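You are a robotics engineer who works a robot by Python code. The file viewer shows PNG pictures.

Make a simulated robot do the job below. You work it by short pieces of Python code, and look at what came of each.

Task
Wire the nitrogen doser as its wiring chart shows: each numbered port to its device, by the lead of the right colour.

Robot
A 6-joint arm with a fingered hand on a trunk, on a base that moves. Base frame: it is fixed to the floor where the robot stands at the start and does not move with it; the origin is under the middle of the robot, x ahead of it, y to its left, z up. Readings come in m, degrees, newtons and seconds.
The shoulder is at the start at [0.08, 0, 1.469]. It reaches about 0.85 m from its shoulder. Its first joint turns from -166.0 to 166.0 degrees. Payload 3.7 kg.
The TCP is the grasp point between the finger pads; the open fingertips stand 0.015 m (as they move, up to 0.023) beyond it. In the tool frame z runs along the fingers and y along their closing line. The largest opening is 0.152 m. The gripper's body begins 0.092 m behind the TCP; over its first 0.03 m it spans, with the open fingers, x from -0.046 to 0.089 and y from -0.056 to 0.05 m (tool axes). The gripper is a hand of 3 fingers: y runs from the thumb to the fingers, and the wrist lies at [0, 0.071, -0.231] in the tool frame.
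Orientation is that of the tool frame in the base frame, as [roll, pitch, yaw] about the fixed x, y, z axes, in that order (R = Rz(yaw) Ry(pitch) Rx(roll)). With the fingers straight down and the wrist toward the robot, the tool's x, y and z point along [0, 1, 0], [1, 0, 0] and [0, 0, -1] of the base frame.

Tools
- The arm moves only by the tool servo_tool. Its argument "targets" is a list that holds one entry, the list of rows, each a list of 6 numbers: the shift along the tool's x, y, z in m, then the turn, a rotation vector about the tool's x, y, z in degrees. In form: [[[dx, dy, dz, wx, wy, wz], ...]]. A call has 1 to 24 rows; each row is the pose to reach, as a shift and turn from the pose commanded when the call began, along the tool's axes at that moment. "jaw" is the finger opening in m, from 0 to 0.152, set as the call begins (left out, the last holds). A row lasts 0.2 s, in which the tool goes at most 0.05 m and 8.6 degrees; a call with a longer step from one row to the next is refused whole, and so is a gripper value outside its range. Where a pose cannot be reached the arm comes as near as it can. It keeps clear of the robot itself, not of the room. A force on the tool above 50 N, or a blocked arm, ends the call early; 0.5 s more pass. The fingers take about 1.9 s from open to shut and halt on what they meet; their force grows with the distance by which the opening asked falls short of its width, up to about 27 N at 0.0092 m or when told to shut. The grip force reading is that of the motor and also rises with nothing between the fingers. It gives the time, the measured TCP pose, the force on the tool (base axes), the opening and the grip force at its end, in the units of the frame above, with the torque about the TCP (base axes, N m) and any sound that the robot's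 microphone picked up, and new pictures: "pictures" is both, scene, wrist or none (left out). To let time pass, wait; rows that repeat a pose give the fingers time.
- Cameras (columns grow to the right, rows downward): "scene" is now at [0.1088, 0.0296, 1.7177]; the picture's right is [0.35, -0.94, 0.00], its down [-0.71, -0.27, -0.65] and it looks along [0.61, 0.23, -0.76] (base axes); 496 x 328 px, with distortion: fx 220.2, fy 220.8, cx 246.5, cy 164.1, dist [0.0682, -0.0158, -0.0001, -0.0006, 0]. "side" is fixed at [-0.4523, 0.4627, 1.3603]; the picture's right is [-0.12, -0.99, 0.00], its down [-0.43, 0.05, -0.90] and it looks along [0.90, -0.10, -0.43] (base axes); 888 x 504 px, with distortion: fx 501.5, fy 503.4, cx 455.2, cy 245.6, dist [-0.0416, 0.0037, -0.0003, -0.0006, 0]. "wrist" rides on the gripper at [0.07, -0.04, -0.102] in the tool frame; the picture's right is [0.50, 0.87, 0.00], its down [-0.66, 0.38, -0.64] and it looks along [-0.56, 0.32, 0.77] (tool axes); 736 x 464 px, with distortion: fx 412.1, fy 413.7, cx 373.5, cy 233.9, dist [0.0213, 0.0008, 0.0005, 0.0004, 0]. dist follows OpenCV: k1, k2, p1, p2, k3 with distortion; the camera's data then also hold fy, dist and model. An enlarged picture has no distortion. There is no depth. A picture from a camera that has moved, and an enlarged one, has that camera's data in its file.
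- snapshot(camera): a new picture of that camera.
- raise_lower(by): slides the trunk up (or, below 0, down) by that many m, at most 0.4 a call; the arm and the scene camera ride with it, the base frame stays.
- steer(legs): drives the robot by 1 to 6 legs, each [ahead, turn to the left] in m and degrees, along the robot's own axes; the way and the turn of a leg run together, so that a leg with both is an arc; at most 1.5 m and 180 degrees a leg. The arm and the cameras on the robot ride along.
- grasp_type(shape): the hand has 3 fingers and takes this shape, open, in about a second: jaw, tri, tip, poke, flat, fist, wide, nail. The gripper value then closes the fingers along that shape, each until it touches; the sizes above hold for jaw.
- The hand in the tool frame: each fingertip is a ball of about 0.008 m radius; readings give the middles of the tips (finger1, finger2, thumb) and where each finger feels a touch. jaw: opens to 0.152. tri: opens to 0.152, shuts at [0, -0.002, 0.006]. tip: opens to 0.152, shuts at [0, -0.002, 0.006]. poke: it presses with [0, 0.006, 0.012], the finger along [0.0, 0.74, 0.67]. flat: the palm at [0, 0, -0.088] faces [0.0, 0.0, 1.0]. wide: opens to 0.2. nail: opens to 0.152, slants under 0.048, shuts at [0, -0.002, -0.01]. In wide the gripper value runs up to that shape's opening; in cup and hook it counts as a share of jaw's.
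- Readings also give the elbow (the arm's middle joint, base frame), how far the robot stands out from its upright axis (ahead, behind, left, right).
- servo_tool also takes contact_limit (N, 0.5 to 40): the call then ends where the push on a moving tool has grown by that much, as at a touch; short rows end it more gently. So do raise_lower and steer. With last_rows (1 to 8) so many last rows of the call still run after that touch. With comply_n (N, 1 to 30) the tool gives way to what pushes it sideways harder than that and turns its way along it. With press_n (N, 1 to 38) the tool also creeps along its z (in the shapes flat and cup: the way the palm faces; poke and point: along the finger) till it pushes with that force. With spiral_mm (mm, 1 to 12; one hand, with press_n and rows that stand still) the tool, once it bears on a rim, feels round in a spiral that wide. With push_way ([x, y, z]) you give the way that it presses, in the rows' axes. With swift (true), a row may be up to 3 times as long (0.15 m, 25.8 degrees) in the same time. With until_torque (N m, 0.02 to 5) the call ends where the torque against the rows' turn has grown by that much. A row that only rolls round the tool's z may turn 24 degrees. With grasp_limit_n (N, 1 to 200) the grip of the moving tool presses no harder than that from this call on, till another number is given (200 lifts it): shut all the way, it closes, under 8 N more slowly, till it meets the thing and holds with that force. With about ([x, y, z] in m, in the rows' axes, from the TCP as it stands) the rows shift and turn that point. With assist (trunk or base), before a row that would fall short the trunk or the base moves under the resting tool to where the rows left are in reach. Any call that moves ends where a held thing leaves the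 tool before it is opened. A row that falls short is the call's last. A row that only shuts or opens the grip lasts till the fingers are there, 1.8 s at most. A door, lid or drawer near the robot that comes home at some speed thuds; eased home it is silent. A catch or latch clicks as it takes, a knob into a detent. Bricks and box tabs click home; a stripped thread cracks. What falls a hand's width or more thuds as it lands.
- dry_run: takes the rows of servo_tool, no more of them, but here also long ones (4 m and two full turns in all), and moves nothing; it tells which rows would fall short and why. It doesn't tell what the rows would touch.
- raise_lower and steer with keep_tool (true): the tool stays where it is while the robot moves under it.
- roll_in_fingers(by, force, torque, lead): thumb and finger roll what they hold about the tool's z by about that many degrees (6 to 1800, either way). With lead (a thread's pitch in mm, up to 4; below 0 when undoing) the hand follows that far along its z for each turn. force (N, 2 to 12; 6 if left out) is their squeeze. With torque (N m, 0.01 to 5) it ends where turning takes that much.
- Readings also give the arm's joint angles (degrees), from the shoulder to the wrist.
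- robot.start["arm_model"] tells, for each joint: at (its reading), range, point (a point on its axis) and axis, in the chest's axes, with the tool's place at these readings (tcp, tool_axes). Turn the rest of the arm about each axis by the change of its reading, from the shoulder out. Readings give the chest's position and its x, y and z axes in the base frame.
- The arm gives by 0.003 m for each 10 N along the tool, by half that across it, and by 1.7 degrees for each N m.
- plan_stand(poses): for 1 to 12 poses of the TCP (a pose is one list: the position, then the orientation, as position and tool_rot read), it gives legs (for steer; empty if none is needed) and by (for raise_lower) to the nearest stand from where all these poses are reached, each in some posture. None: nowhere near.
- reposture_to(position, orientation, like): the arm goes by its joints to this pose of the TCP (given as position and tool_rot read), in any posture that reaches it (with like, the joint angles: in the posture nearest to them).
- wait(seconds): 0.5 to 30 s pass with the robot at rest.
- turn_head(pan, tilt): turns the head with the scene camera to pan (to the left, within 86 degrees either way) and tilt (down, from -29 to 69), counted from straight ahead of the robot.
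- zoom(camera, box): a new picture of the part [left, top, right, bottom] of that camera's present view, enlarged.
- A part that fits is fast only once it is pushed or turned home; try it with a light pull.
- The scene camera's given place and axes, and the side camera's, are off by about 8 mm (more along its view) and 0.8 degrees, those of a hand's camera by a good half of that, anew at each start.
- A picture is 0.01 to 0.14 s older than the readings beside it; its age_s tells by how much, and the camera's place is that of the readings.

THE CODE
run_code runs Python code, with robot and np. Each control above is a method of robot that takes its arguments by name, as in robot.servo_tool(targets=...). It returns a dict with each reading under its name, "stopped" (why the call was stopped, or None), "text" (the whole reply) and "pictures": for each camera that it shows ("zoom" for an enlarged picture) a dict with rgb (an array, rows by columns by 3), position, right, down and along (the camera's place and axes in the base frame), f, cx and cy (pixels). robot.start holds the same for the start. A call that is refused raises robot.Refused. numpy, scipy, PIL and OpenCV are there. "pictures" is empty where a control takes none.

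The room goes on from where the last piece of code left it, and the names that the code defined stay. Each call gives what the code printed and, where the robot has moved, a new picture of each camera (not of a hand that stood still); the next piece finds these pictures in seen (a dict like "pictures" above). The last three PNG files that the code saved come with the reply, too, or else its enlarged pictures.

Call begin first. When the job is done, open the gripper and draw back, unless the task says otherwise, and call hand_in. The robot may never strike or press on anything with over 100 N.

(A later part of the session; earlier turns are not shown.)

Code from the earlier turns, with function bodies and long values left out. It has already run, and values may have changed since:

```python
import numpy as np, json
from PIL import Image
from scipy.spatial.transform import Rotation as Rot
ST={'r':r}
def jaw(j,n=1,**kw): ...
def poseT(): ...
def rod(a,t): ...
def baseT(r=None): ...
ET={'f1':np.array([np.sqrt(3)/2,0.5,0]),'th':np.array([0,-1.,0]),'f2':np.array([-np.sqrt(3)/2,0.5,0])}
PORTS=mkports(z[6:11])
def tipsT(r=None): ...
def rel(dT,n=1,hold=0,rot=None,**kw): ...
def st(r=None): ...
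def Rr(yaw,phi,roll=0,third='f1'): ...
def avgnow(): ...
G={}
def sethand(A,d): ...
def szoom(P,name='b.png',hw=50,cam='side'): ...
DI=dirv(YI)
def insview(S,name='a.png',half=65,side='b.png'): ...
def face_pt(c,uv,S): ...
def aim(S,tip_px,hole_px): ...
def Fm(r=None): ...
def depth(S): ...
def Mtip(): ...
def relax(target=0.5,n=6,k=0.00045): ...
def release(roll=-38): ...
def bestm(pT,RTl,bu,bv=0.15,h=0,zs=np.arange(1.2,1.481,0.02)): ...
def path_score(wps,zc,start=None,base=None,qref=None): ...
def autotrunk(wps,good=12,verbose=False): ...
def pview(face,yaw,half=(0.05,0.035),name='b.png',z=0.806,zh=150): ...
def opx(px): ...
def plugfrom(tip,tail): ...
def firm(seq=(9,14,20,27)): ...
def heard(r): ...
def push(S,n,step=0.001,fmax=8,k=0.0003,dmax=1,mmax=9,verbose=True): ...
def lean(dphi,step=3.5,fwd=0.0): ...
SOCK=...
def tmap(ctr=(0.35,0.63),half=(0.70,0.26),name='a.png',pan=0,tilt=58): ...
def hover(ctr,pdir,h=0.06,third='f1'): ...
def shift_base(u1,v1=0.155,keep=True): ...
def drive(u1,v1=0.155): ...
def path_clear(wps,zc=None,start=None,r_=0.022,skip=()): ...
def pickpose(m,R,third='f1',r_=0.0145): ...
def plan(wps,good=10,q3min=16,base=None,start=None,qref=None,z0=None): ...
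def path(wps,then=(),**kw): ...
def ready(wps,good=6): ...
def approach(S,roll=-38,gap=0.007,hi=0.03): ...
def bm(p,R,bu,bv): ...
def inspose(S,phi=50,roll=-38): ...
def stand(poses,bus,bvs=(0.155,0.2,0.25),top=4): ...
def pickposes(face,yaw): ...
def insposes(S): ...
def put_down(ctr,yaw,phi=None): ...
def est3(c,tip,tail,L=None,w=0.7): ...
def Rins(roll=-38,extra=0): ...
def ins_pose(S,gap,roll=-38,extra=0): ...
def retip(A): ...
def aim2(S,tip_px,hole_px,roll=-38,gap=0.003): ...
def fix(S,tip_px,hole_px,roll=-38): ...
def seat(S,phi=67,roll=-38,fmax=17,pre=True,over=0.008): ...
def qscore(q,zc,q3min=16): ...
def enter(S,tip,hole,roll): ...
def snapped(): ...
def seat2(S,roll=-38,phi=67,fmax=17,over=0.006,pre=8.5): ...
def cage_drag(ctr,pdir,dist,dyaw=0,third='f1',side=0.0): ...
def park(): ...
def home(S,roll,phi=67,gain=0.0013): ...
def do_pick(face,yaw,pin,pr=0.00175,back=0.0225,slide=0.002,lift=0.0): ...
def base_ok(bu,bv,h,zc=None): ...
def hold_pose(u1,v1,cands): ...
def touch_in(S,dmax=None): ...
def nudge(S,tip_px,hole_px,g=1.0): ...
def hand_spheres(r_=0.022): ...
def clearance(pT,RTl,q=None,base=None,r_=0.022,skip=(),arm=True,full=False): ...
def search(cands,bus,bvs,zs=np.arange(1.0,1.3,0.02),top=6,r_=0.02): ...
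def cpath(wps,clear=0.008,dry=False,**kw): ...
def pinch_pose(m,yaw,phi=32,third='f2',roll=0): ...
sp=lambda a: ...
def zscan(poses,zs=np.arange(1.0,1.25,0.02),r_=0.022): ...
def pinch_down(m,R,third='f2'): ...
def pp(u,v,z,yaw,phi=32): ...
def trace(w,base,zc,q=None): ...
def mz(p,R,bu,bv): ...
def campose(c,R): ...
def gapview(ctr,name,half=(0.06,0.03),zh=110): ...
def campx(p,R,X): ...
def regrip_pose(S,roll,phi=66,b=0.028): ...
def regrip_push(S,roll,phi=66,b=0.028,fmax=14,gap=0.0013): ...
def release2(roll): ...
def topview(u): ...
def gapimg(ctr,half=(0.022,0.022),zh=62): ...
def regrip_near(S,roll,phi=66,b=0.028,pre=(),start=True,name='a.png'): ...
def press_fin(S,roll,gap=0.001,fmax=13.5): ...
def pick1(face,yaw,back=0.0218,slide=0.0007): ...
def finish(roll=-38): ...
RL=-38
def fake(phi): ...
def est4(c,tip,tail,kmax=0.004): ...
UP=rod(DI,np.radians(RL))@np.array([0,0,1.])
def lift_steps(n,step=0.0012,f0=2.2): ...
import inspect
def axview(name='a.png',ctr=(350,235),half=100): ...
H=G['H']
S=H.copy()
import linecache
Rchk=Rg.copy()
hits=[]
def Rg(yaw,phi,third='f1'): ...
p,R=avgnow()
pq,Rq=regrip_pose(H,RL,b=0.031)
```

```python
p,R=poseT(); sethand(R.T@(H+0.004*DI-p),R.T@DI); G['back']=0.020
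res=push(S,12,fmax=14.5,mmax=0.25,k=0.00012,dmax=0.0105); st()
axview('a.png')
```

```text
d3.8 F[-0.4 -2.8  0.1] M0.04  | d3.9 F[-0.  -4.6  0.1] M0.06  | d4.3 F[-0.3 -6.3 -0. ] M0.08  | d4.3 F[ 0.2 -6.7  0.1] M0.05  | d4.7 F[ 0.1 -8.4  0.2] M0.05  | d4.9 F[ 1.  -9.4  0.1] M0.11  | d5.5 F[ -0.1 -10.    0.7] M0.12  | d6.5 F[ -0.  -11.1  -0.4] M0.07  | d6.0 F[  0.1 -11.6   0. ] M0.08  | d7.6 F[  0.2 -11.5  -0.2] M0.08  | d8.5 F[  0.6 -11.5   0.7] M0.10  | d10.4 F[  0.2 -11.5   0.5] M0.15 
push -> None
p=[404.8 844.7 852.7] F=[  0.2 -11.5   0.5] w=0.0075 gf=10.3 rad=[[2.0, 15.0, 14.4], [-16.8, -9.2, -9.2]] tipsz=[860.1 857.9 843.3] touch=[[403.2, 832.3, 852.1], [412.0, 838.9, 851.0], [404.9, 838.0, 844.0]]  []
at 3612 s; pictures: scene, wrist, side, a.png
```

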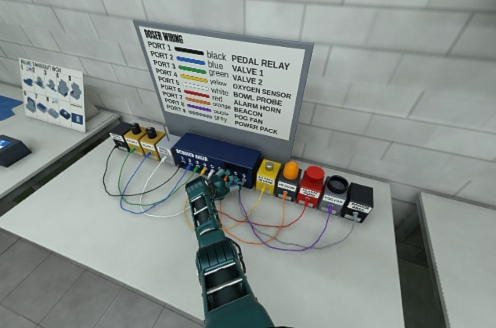

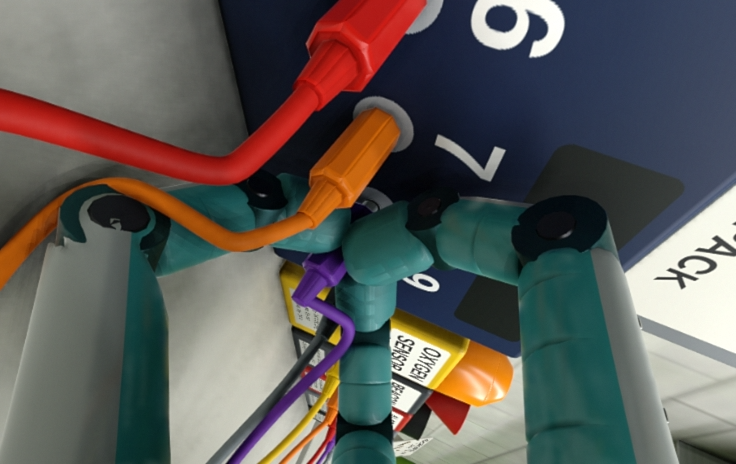

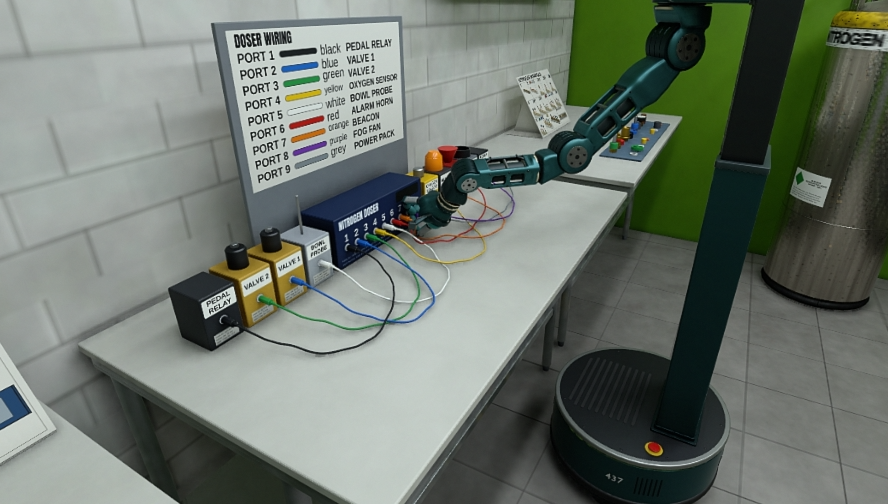

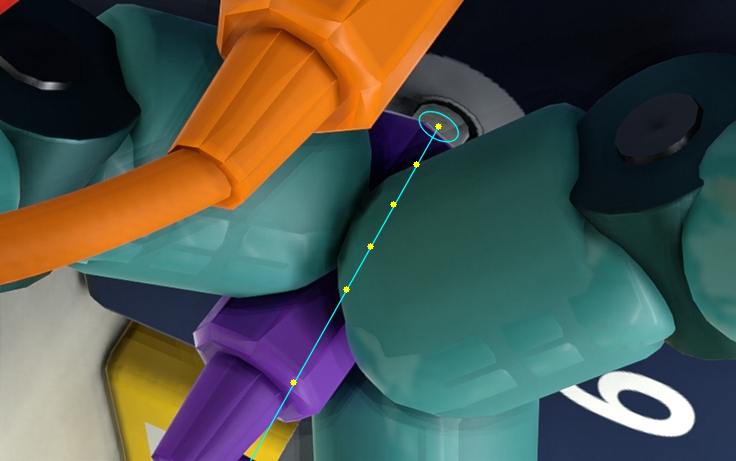

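```python
relax(target=1.2); st()
r=jaw(0.012,n=4); st()
r=rel(-0.002*DI-0.0006*UP,n=2,hold=2,jaw=0.016); st()
r=rel(-0.004*DI-0.0006*UP,n=3,hold=2); st()
axview('a.png'); st()
```

```text
relaxed F [-0.2 -1.   0.1] M [-0.05  0.02  0.05] d 8.9
p=[403.8 843.1 853.7] F=[-0.2 -1.   0.1] w=0.006 gf=3.0 rad=[[6.8, 13.6, 14.0], [-12.3, -7.6, -7.8]] tipsz=[862.5 858.9 844. ] touch=[None, [412.7, 837.3, 850.9], [402.9, 836.3, 844.7]]  []
p=[403.8 843.  853.6] F=[-0.3 -0.5 -0. ] w=0.0122 gf=0.1 rad=[[14.0, 15.2, 14.7], [-9.6, -11.0, -9.3]] tipsz=[867.3 860.8 843.6] touch=[[379.0, 854.0, 884.0], [412.0, 834.1, 851.9], [402.6, 834.5, 844.5]]  []
p=[404.7 841.  853.3] F=[ 0.5 -1.1  1. ] w=0.0172 gf=0.1 rad=[[18.8, 16.1, 16.2], [-9.6, -9.5, -10.5]] tipsz=[869.9 859.2 842.7] touch=[[378.5, 853.6, 887.1], None, None]  []
p=[406.2 838.1 851. ] F=[0.4 0.6 1.2] w=0.016 gf=0.0 rad=[[16.7, 16.1, 16.9], [-10.0, -9.5, -9.4]] tipsz=[865.7 856.9 839.4] touch=[None, None, [403.1, 825.6, 843.4]]  []
p=[406.2 838.1 851. ] F=[-0.1  0.6  1.4] w=0.016 gf=0.1 rad=[[16.7, 16.1, 16.9], [-10.0, -9.5, -9.4]] tipsz=[865.7 856.9 839.4] touch=[None, None, [403.6, 826.2, 842.3]]  []
at 3621 s; pictures: scene, wrist, side, a.png
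```

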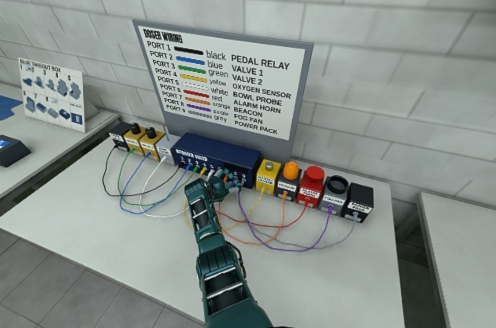

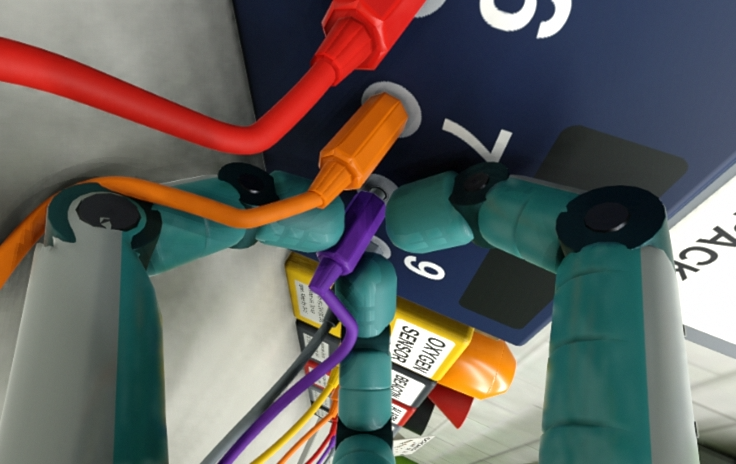

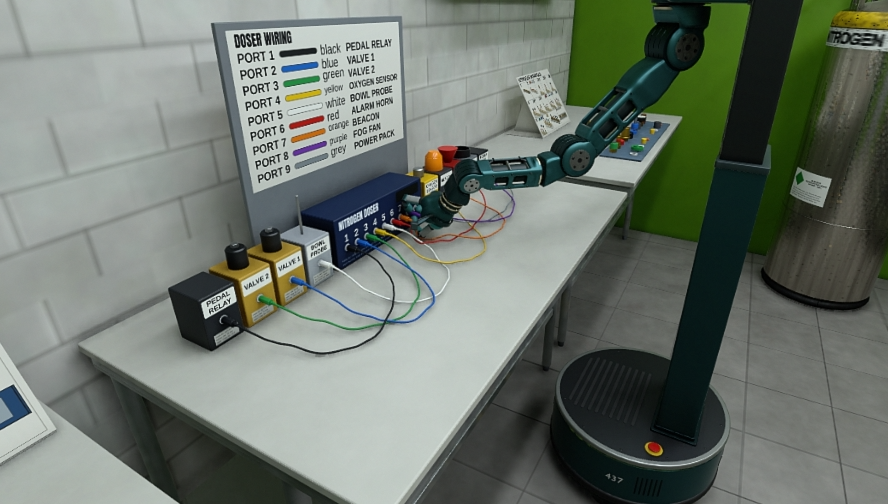

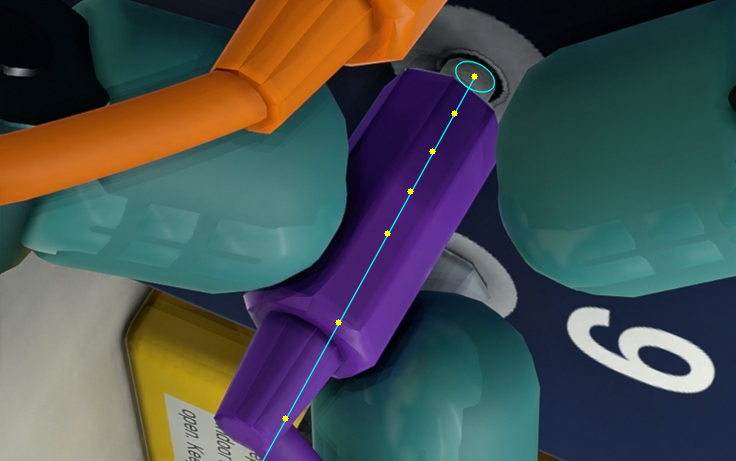

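```python
r=rel(-0.005*DI+0.0008*UP,n=4,hold=2); st(); print((tipsT(r)*1000).round(1).tolist())
axview('a.png')
r=rel(-0.003*DI,n=3,hold=2,jaw=0.013); st(); print((tipsT(r)*1000).round(1).tolist())
axview('b.png')
```

```text
p=[404.4 833.7 853.2] F=[-0.   0.1  1.2] w=0.016 gf=0.1 rad=[[16.7, 16.1, 16.3], [-10.0, -9.5, -9.7]] tipsz=[867.9 859.1 841.9] touch=[None, None, [402.9, 822.9, 846.1]]  []
[[391.7, 832.0, 867.9], [417.4, 821.6, 859.1], [395.9, 821.1, 841.9]]
p=[404.9 830.7 852.9] F=[0.  1.3 1.2] w=0.012 gf=1.2 rad=[[12.8, 15.4, 14.5], [-12.7, -9.9, -10.4]] tipsz=[866.1 859.  843.6] touch=[None, [413.0, 823.4, 852.8], [404.0, 823.7, 844.8]]  []
[[394.1, 824.9, 866.1], [417.0, 818.4, 859.0], [396.3, 818.1, 843.6]]
at 3624 s; pictures: scene, wrist, side, a.png, b.png
```

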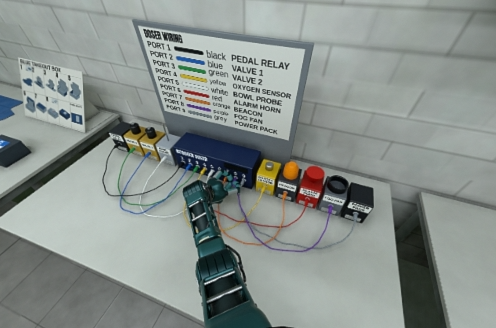

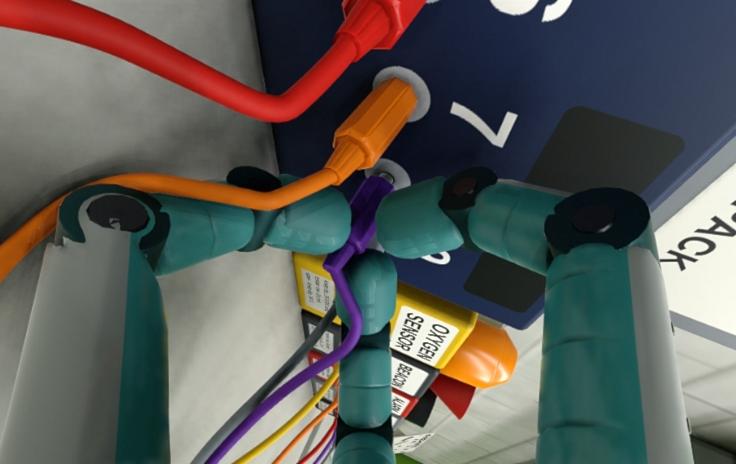

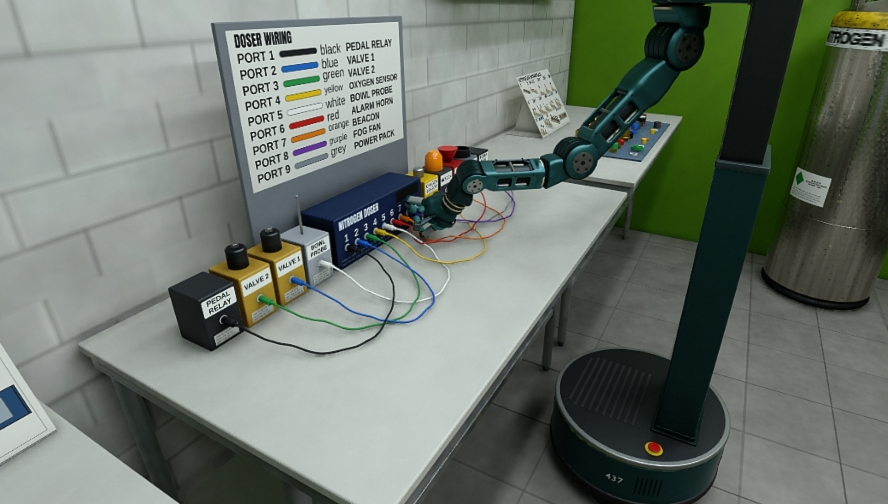

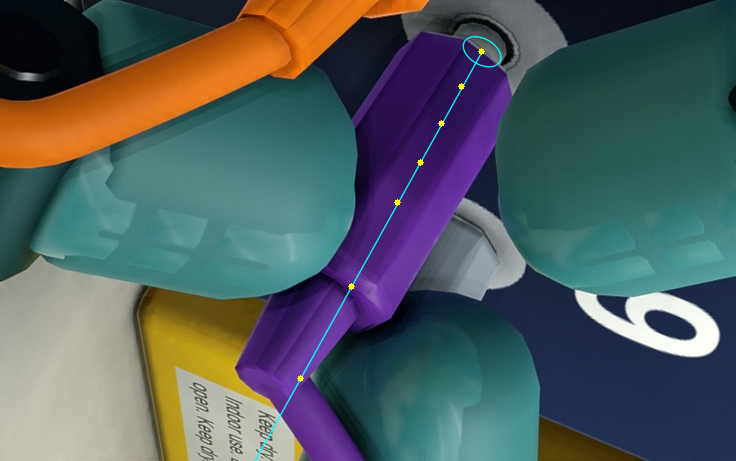

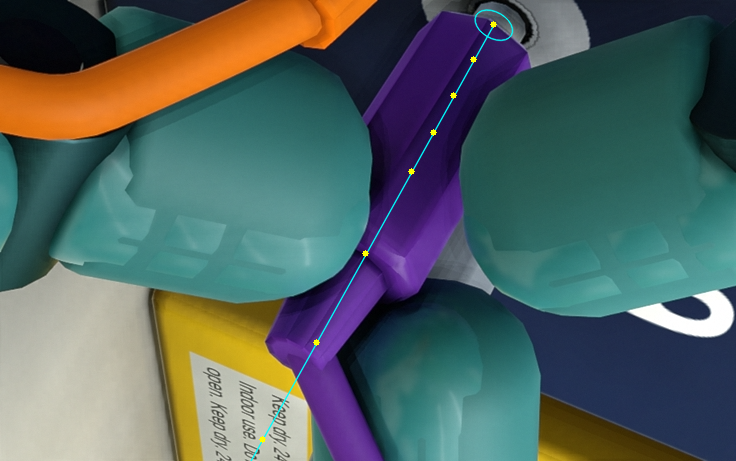

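```python
r=rel(-0.0015*DI,n=2,hold=1); st()
r=jaw(0.006,n=5); st(); print((tipsT(r)*1000).round(1).tolist())
axview('a.png',ctr=(360,220)); st()
```

```text
p=[405.4 829.  852.2] F=[-1.1  1.   0. ] w=0.0112 gf=0.6 rad=[[14.3, 14.5, 14.1], [-11.3, -8.2, -9.0]] tipsz=[866.3 857.5 842.9] touch=[None, [413.1, 822.4, 851.1], [404.4, 822.8, 844.3]]  []
p=[405.5 828.7 852.3] F=[0.2 0.4 1. ] w=0.0084 gf=3.5 rad=[[8.8, 14.5, 14.1], [-12.6, -8.2, -9.0]] tipsz=[863.1 857.6 843. ] touch=[None, [414.6, 823.7, 851.5], [405.0, 823.3, 844.5]]  []
[[397.5, 821.2, 863.1], [417.2, 818.1, 857.6], [397.2, 817.6, 843.0]]
p=[405.8 828.5 851.4] F=[ 0.3 -0.1  0.7] w=0.0078 gf=2.5 rad=[[9.5, 14.6, 14.1], [-12.2, -7.9, -9.0]] tipsz=[862.1 856.5 842.1] touch=[None, [414.9, 822.7, 849.3], [404.3, 823.4, 842.6]]  []
at 3627 s; pictures: scene, wrist, side, a.png
```

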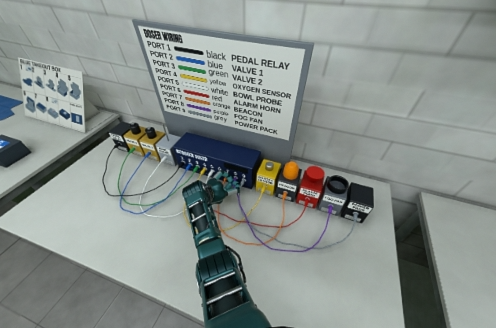

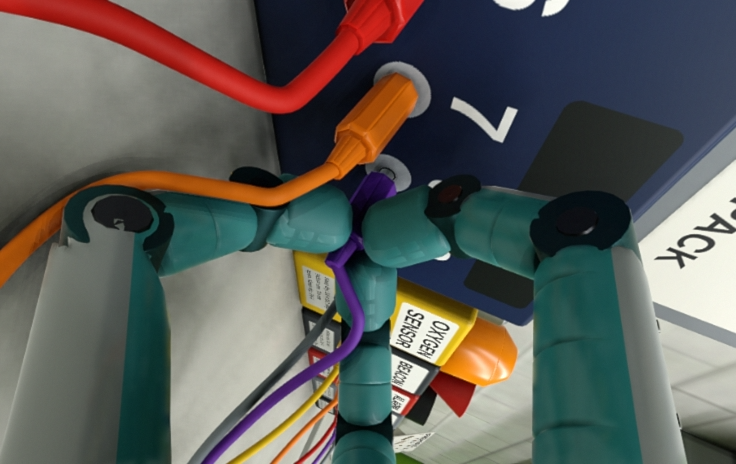

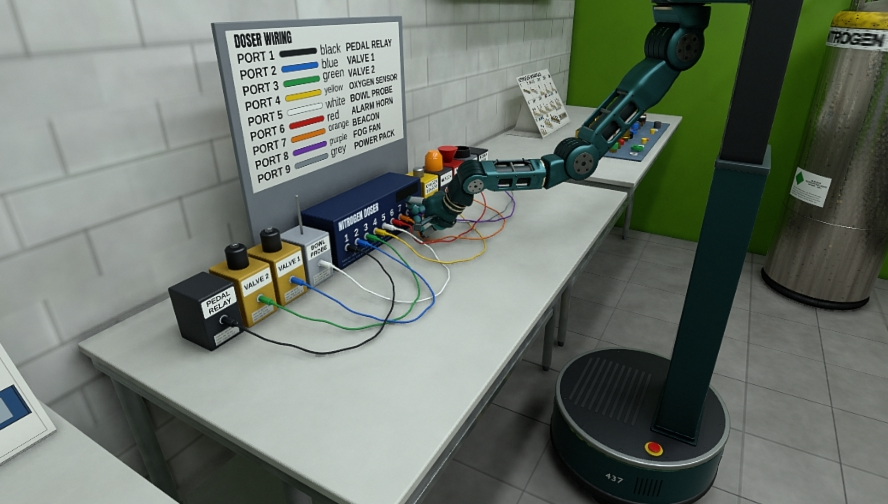

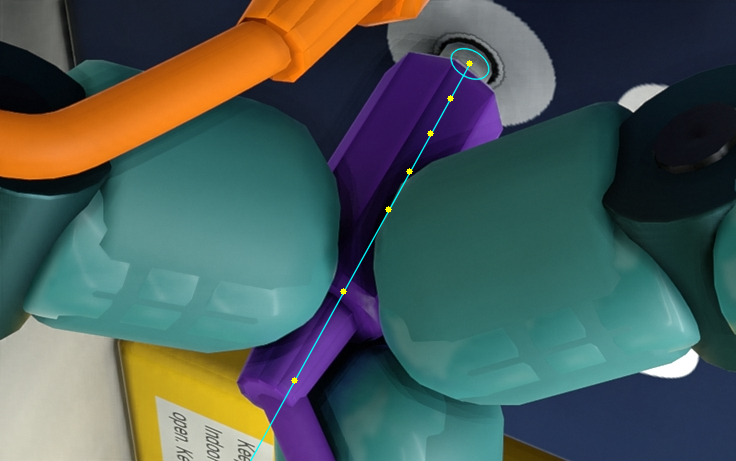

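```python
r=jaw(0.014,n=4); st()
r=rel(-0.0045*DI,n=4,hold=1); st()
r=jaw(0.006,n=5); st(); print((tipsT(r)*1000).round(1).tolist())
axview('a.png',ctr=(365,215)); st()
```

```text
p=[405.9 828.8 851.4] F=[0.2 0.6 0.7] w=0.015 gf=0.0 rad=[[15.4, 15.2, 15.1], [-10.2, -9.8, -9.9]] tipsz=[866.5 858.4 841.4] touch=None  []
p=[406.  824.5 852.1] F=[0.1 0.2 0.3] w=0.0144 gf=0.1 rad=[[15.4, 15.2, 16.1], [-10.2, -9.8, -10.2]] tipsz=[867.2 859.1 841.3] touch=None  []
p=[405.3 822.9 851.5] F=[ 0.2 -0.9  0. ] w=0.0069 gf=2.9 rad=[[8.0, 12.1, 11.7], [-12.0, -10.6, -10.0]] tipsz=[860.7 856.9 844.6] touch=[None, [411.2, 817.4, 849.2], [406.4, 818.0, 844.7]]  []
[[397.0, 815.6, 860.7], [414.0, 810.6, 856.9], [397.8, 811.4, 844.6]]
p=[405.3 823.  851.5] F=[-0.1 -2.2 -0.5] w=0.0068 gf=2.5 rad=[[8.0, 12.1, 11.7], [-12.0, -10.6, -8.5]] tipsz=[860.7 856.9 844.2] touch=[None, [411.1, 816.8, 849.2], [407.0, 817.5, 845.6]]  []
at 3632 s; pictures: scene, wrist, side, a.png
```

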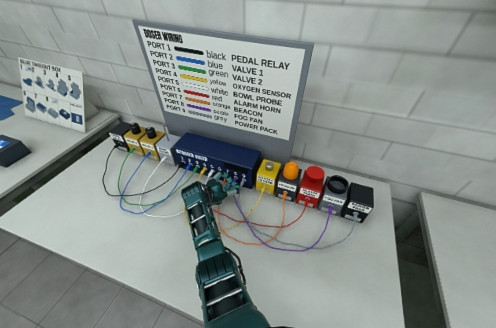

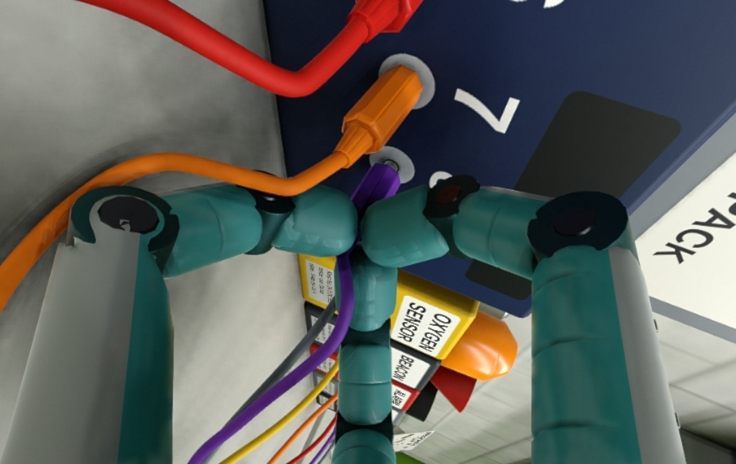

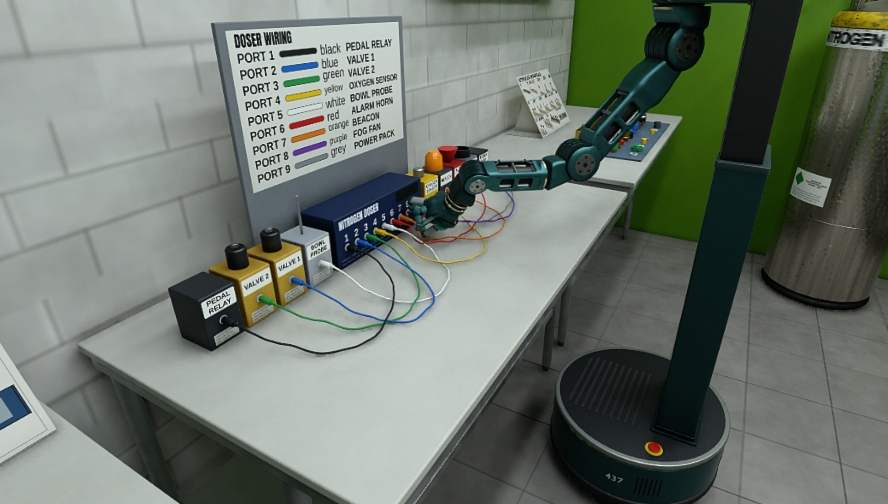

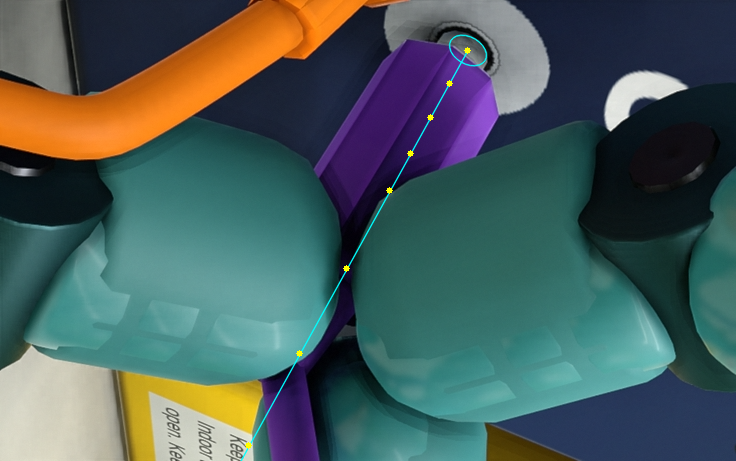

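```python
r=rel(0.0008*UP,hold=2)
p,R=poseT(); sethand(R.T@(H+0.004*DI-p),R.T@DI); G['back']=0.033
res=push(S,10,fmax=12,mmax=0.3,k=0.00012,dmax=0.014); st()
axview('a.png',ctr=(365,215))
```

```text
d4.1 F[ 0.4 -3.1  0. ] M0.04  | d4.2 F[ 0.4 -3.3 -0.3] M0.02  | d4.3 F[ 0.4 -4.7  0.2] M0.05  | d4.4 F[ 0.1 -7.2 -0.2] M0.02  | d4.5 F[ 0.3 -9.1  0.2] M0.03  | d6.3 F[ 0.4 -9.5  0.3] M0.05  | d6.3 F[ 0.4 -9.6 -0.1] M0.02  | d6.3 F[ -0.2 -11.2   0.3] M0.01  | d8.9 F[-0.1 -9.7 -0.3] M0.05  | d10.3 F[-0.  -9.4 -0. ] M0.04 heard: snap
push -> heard
p=[403.3 829.8 853.4] F=[-0.  -9.4 -0. ] w=0.0072 gf=4.3 rad=[[7.8, 12.5, 10.4], [-12.7, -10.5, -11.2]] tipsz=[863.5 858.9 848.2] touch=[None, [407.7, 824.2, 853.5], [401.9, 824.3, 849.0]]  ['heard: snap']
at 3642 s; pictures: scene, wrist, side, a.png
```

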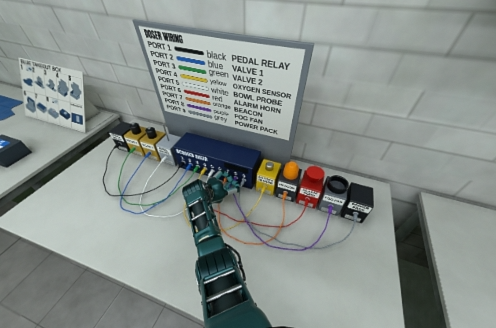

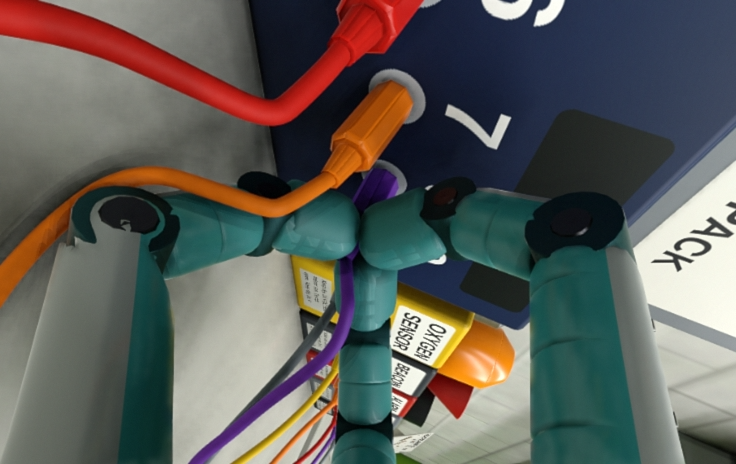

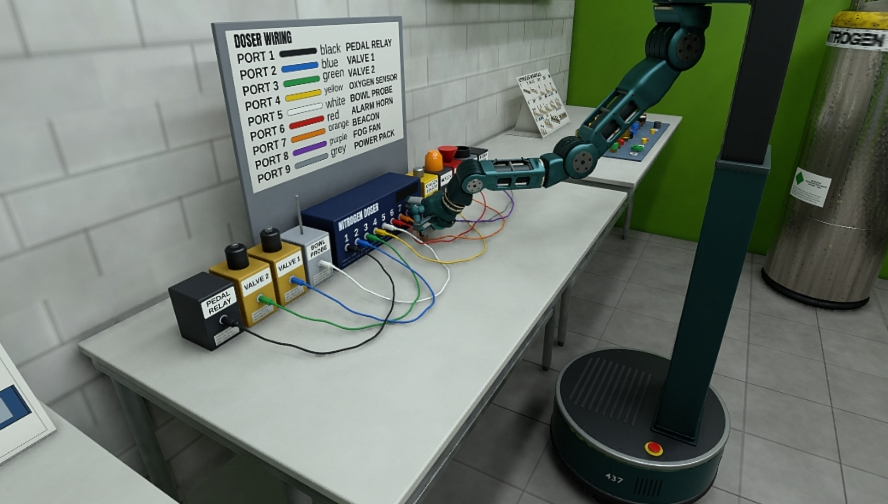

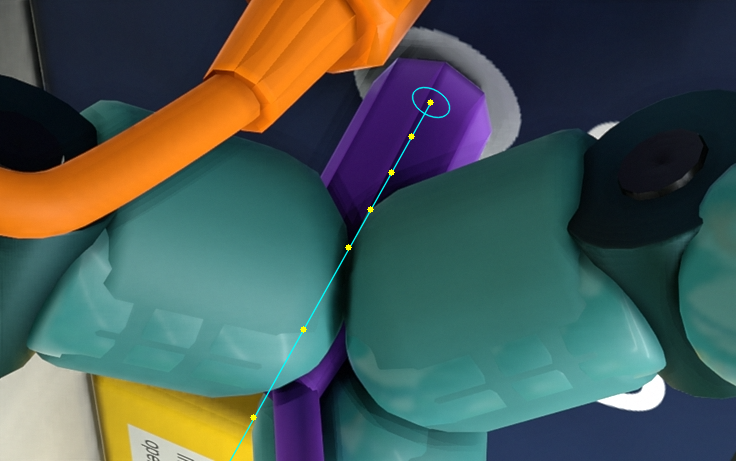

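```python
res=push(S,6,fmax=13.5,mmax=0.3,k=0.00012,dmax=0.014); st()
axview('b.png',ctr=(365,215))
relax(target=0.0)
for i in range(3):
    r=rel(-0.0005*DI,hold=3)
    if Fm()@DI>1.8: break
print('pull',Fm().round(1),round(depth(S)*1000,1),heard(r)); relax(target=0.0)
r=jaw(0.019,n=3); st()
axview('a.png',ctr=(365,215))
```

```text
d10.5 F[-0.  -9.7 -0. ] M0.06  | d9.5 F[ -0.1 -11.4   0.2] M0.05  | d9.6 F[  0.6 -13.2   0.3] M0.08  | d9.7 F[  0.6 -14.8   0.4] M0.08 
push -> force
p=[403.7 829.2 852. ] F=[  0.6 -14.8   0.4] w=0.0078 gf=4.9 rad=[[7.8, 13.0, 10.4], [-12.7, -10.6, -11.2]] tipsz=[862.1 857.3 846.8] touch=[None, [408.5, 823.9, 853.7], [402.0, 822.7, 847.8]]  []
relaxed F [-0.2  0.2  0.4] M [-0.05  0.01  0.  ] d 9.1
pull [-0.   1.   0.5] 7.8 []
relaxed F [0.2 0.1 0.4] M [-0.02  0.01  0.01] d 8.1
p=[404.6 827.8 853.8] F=[0.1 0.6 0.8] w=0.02 gf=0.0 rad=[[18.1, 18.0, 19.3], [-9.4, -10.1, -10.5]] tipsz=[869.8 860.7 840.3] touch=None  []
at 3656 s; pictures: scene, wrist, side, b.png, a.png
```

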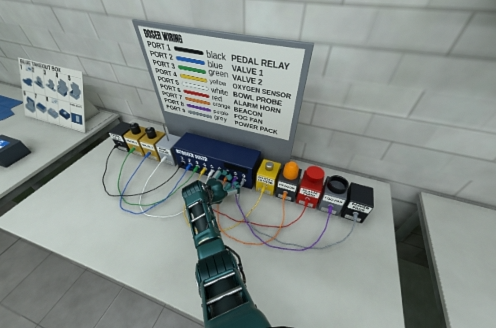

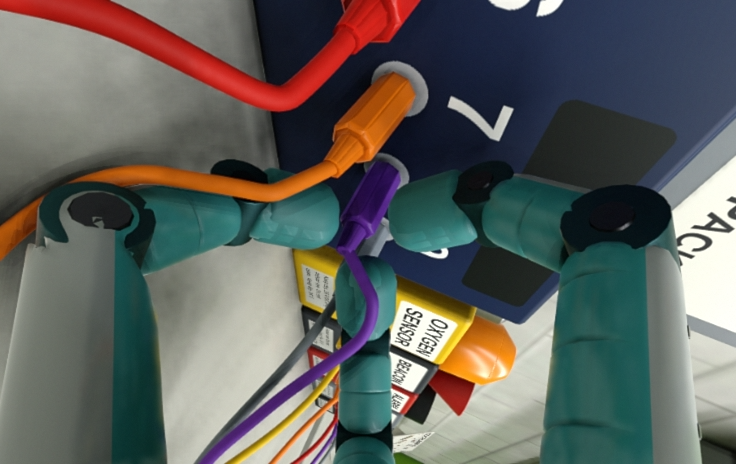

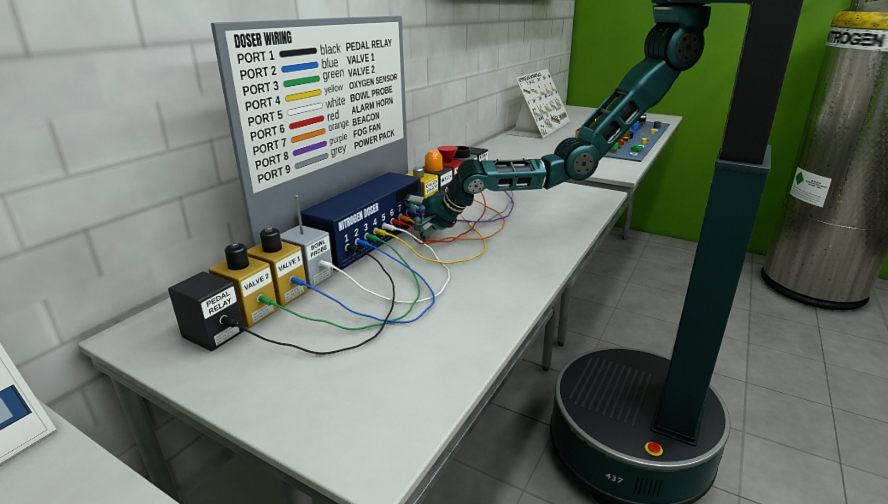

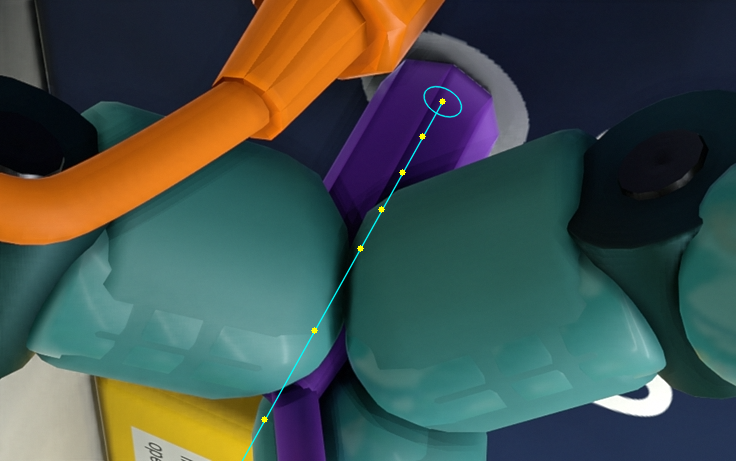

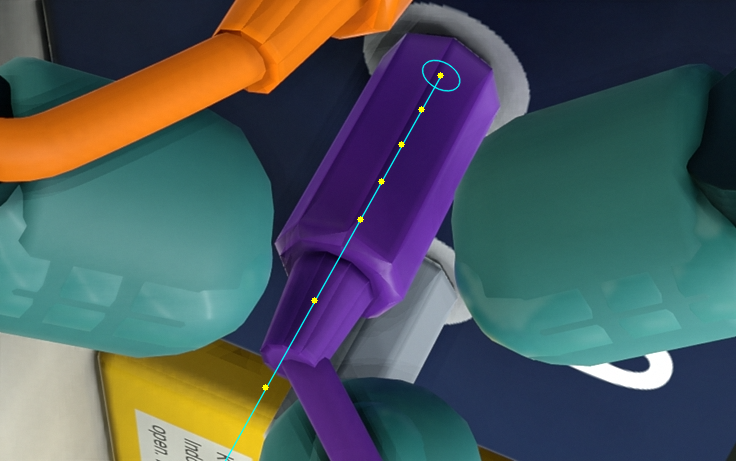

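```python
r=rel(-0.014*DI,n=4,hold=1,contact_limit=3); st()
r=rel(-0.006*DI+[0,0,0.006],n=2); r=jaw(0.026,n=2); st()
up=rod(DI,np.radians(RL))@np.array([0,0,1.])
r=rel(-0.012*DI+0.006*up+[0,0,0.010],n=4,contact_limit=3); st()
G['cs']=szoom(H,'b.png',hw=74)
```

```text
p=[406.2 813.8 852. ] F=[-0.6  1.5  0.3] w=0.0192 gf=0.0 rad=[[18.1, 18.0, 18.0], [-9.4, -10.1, -9.7]] tipsz=[868.  858.9 839.5] touch=None  []
p=[404.6 808.2 858.1] F=[0.1 0.4 0.2] w=0.0274 gf=0.1 rad=[[20.8, 22.3, 23.1], [-10.1, -9.7, -10.2]] tipsz=[876.5 866.  841.1] touch=None  []
p=[402.5 795.5 874. ] F=[ 0.6 -0.2 -0.5] w=0.0265 gf=0.1 rad=[[20.8, 22.3, 20.5], [-10.1, -9.7, -10.0]] tipsz=[892.4 881.9 859.2] touch=None  []
at 3660 s; pictures: scene, wrist, side, b.png
```

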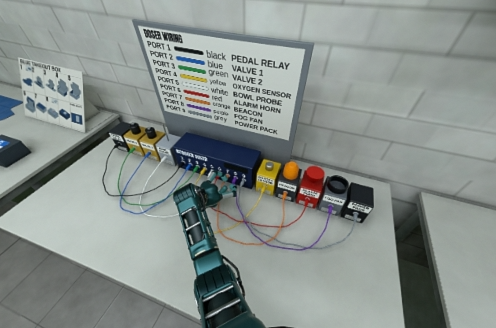

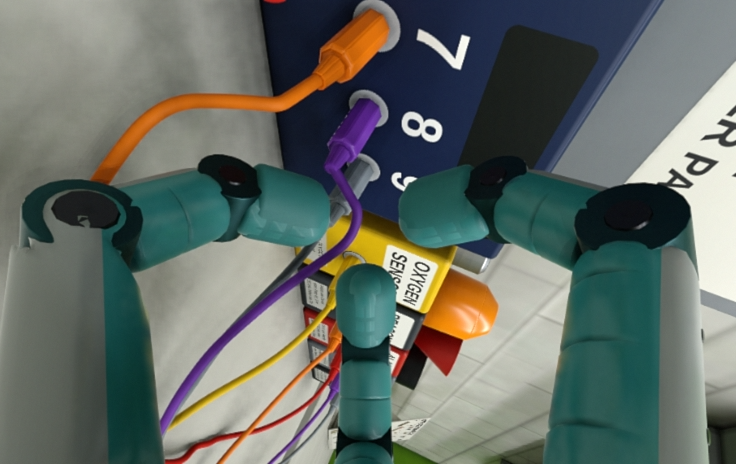

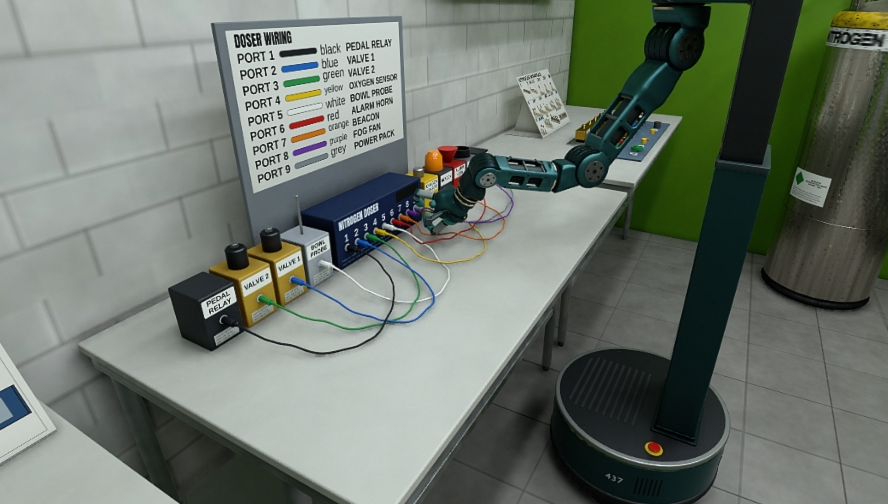

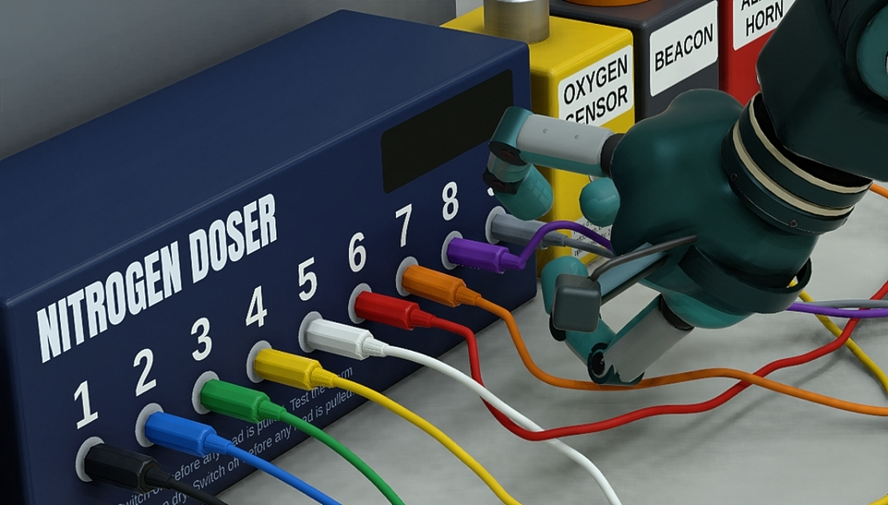

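```python
r=rel(-0.010*DI+[0,0,0.04],n=5,contact_limit=3); st()
r=rel([0,0,0.04],n=3,contact_limit=3); st()
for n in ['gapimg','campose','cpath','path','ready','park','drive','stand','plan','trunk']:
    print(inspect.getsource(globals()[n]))
print(np.array(PORTS).round(4)); print({k:np.round(v,4).tolist() for k,v in SOCK.items()})
```

```text
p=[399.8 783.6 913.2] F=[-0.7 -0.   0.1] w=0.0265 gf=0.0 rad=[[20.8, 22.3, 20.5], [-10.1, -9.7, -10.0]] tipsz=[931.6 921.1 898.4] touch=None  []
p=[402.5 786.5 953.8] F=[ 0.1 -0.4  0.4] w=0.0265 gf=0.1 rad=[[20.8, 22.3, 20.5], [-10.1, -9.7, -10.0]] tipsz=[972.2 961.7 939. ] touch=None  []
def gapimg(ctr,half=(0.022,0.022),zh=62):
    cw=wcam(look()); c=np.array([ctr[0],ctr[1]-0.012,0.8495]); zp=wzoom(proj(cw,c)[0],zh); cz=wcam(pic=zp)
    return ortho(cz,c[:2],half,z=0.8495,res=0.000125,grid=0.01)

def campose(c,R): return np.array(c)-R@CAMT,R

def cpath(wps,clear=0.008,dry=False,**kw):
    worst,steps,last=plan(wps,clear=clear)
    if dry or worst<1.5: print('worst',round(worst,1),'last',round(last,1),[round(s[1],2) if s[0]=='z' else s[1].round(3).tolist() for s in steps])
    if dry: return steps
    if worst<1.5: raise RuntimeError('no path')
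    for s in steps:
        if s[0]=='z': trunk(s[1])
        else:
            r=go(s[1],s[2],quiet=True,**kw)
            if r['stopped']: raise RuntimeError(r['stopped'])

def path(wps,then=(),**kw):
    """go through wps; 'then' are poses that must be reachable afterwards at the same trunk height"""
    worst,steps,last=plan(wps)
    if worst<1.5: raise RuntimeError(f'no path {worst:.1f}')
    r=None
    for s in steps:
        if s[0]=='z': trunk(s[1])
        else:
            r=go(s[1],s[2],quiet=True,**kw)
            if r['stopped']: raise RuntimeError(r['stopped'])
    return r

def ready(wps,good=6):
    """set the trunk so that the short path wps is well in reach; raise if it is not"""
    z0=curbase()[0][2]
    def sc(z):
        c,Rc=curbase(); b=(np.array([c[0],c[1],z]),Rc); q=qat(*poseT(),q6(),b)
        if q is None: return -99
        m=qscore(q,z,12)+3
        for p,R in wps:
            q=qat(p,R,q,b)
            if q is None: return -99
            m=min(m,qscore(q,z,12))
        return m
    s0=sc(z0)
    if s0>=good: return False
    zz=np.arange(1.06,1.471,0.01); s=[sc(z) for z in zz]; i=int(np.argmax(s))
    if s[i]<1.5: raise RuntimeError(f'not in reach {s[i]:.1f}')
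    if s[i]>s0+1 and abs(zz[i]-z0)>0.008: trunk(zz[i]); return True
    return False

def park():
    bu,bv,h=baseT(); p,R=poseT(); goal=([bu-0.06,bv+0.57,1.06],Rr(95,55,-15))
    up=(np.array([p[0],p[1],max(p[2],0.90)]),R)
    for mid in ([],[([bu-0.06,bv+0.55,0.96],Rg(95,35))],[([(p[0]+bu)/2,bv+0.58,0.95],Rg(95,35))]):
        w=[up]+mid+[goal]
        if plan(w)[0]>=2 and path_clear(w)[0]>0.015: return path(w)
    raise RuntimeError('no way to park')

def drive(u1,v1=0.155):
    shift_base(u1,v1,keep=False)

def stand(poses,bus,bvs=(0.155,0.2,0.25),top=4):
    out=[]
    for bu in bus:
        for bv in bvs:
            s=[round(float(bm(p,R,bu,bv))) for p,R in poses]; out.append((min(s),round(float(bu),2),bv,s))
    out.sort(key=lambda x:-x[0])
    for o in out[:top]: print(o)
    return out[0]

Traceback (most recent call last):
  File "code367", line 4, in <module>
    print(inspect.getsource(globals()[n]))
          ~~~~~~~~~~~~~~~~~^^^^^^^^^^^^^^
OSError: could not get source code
at 3664 s; pictures: scene, wrist, side
```

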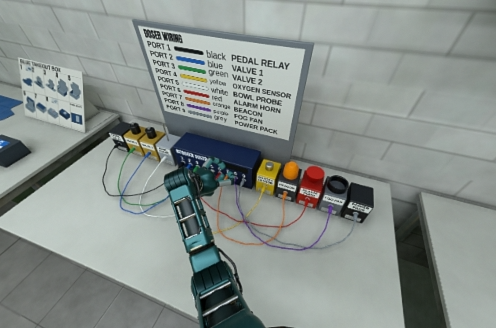

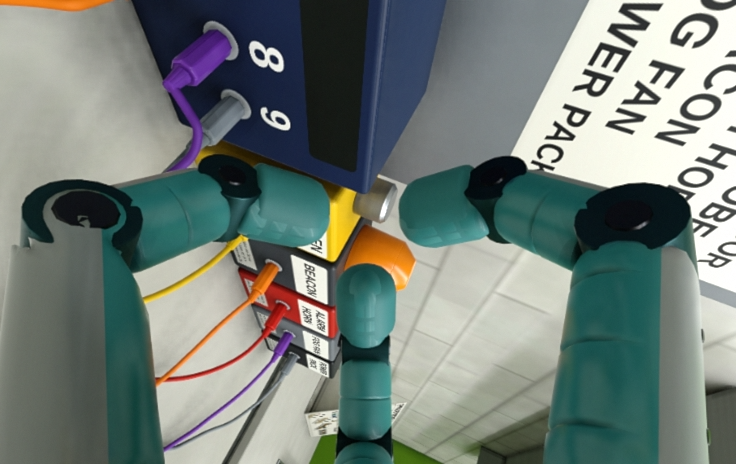

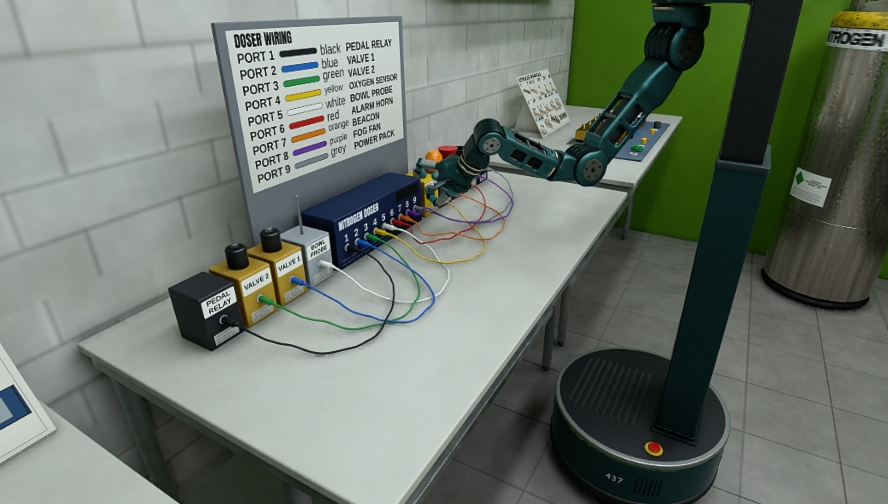

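```python
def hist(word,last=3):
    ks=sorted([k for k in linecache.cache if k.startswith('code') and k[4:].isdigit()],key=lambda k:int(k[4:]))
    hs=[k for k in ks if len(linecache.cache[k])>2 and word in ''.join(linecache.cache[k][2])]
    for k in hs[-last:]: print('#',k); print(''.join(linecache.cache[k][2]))
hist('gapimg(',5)
print(np.array(PORTS).round(4)); print({k:np.round(v,4).tolist() for k,v in SOCK.items()}); print(baseT())
```

```text
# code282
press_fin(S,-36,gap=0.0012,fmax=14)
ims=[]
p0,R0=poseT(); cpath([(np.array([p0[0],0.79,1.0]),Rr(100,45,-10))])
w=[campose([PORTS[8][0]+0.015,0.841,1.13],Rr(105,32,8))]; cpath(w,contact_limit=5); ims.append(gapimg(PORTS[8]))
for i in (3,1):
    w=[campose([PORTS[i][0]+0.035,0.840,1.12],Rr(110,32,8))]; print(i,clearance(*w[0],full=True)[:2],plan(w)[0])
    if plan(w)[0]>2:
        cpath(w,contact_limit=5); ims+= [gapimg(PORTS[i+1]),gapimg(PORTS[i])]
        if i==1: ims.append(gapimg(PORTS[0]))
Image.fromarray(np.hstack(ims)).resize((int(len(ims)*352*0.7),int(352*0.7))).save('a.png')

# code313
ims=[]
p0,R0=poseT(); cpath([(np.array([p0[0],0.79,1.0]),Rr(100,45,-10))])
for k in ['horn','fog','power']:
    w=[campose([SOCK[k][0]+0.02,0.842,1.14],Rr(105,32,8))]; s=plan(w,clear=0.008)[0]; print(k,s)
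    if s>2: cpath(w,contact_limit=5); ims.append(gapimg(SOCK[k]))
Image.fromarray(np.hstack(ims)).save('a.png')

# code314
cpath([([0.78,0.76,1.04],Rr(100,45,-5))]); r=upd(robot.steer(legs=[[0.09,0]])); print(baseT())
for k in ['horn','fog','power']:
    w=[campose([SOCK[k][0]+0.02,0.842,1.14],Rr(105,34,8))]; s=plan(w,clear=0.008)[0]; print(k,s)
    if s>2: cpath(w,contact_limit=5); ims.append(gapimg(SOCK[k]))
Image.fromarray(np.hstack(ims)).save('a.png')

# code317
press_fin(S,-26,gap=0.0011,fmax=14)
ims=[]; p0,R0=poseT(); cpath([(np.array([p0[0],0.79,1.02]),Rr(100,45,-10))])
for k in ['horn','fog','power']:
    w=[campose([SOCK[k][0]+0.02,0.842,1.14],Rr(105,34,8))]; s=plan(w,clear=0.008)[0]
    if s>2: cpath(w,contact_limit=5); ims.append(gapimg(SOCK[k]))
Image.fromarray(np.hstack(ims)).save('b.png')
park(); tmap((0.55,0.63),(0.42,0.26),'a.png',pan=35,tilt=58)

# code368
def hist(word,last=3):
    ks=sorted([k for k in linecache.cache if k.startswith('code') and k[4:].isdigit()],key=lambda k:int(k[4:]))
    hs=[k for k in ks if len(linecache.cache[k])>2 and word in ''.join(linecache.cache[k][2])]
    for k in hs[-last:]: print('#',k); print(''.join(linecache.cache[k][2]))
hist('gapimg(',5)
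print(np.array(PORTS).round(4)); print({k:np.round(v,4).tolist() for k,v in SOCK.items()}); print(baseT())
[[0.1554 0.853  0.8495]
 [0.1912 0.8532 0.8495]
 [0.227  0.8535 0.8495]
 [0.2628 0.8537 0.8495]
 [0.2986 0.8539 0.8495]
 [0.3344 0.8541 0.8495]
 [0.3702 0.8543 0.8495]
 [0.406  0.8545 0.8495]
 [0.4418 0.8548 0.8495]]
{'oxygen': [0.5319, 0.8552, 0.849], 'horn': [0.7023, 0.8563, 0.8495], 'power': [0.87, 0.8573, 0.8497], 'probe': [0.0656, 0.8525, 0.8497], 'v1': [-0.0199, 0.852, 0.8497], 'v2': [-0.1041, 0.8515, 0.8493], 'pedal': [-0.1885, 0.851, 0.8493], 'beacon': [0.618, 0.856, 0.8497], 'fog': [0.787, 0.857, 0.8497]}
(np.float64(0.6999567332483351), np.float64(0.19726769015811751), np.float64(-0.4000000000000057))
at 3664 s; pictures: none, as the robot has not moved
```

```python
ims=[]; names=[]
p0,R0=poseT(); cpath([(np.array([p0[0],0.79,1.0]),Rr(100,45,-10))])
for i in (7,4,1):
    for du,v,z,R_ in ((0.02,0.841,1.13,Rr(105,34,8)),(0.035,0.840,1.12,Rr(110,32,8))):
        w=[campose([PORTS[i][0]+du,v,z],R_)]; s=plan(w,clear=0.008)[0]; print(i,du,s)
        if s>2:
            cpath(w,contact_limit=5)
            for j in (i+1,i,i-1): ims.append(gapimg(PORTS[j])); names.append(j+1)
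            break
print(names)
for k in range(0,len(ims),3): Image.fromarray(np.hstack(ims[k:k+3][::-1])).save('abc'[k//3]+'.png')
```

```text
7 0.02 8.54338809735897
4 0.02 9.7388188750991
1 0.02 -99.0
1 0.035 -99.0
[9, 8, 7, 6, 5, 4]
at 3677 s; pictures: scene, wrist, side, a.png, b.png
```

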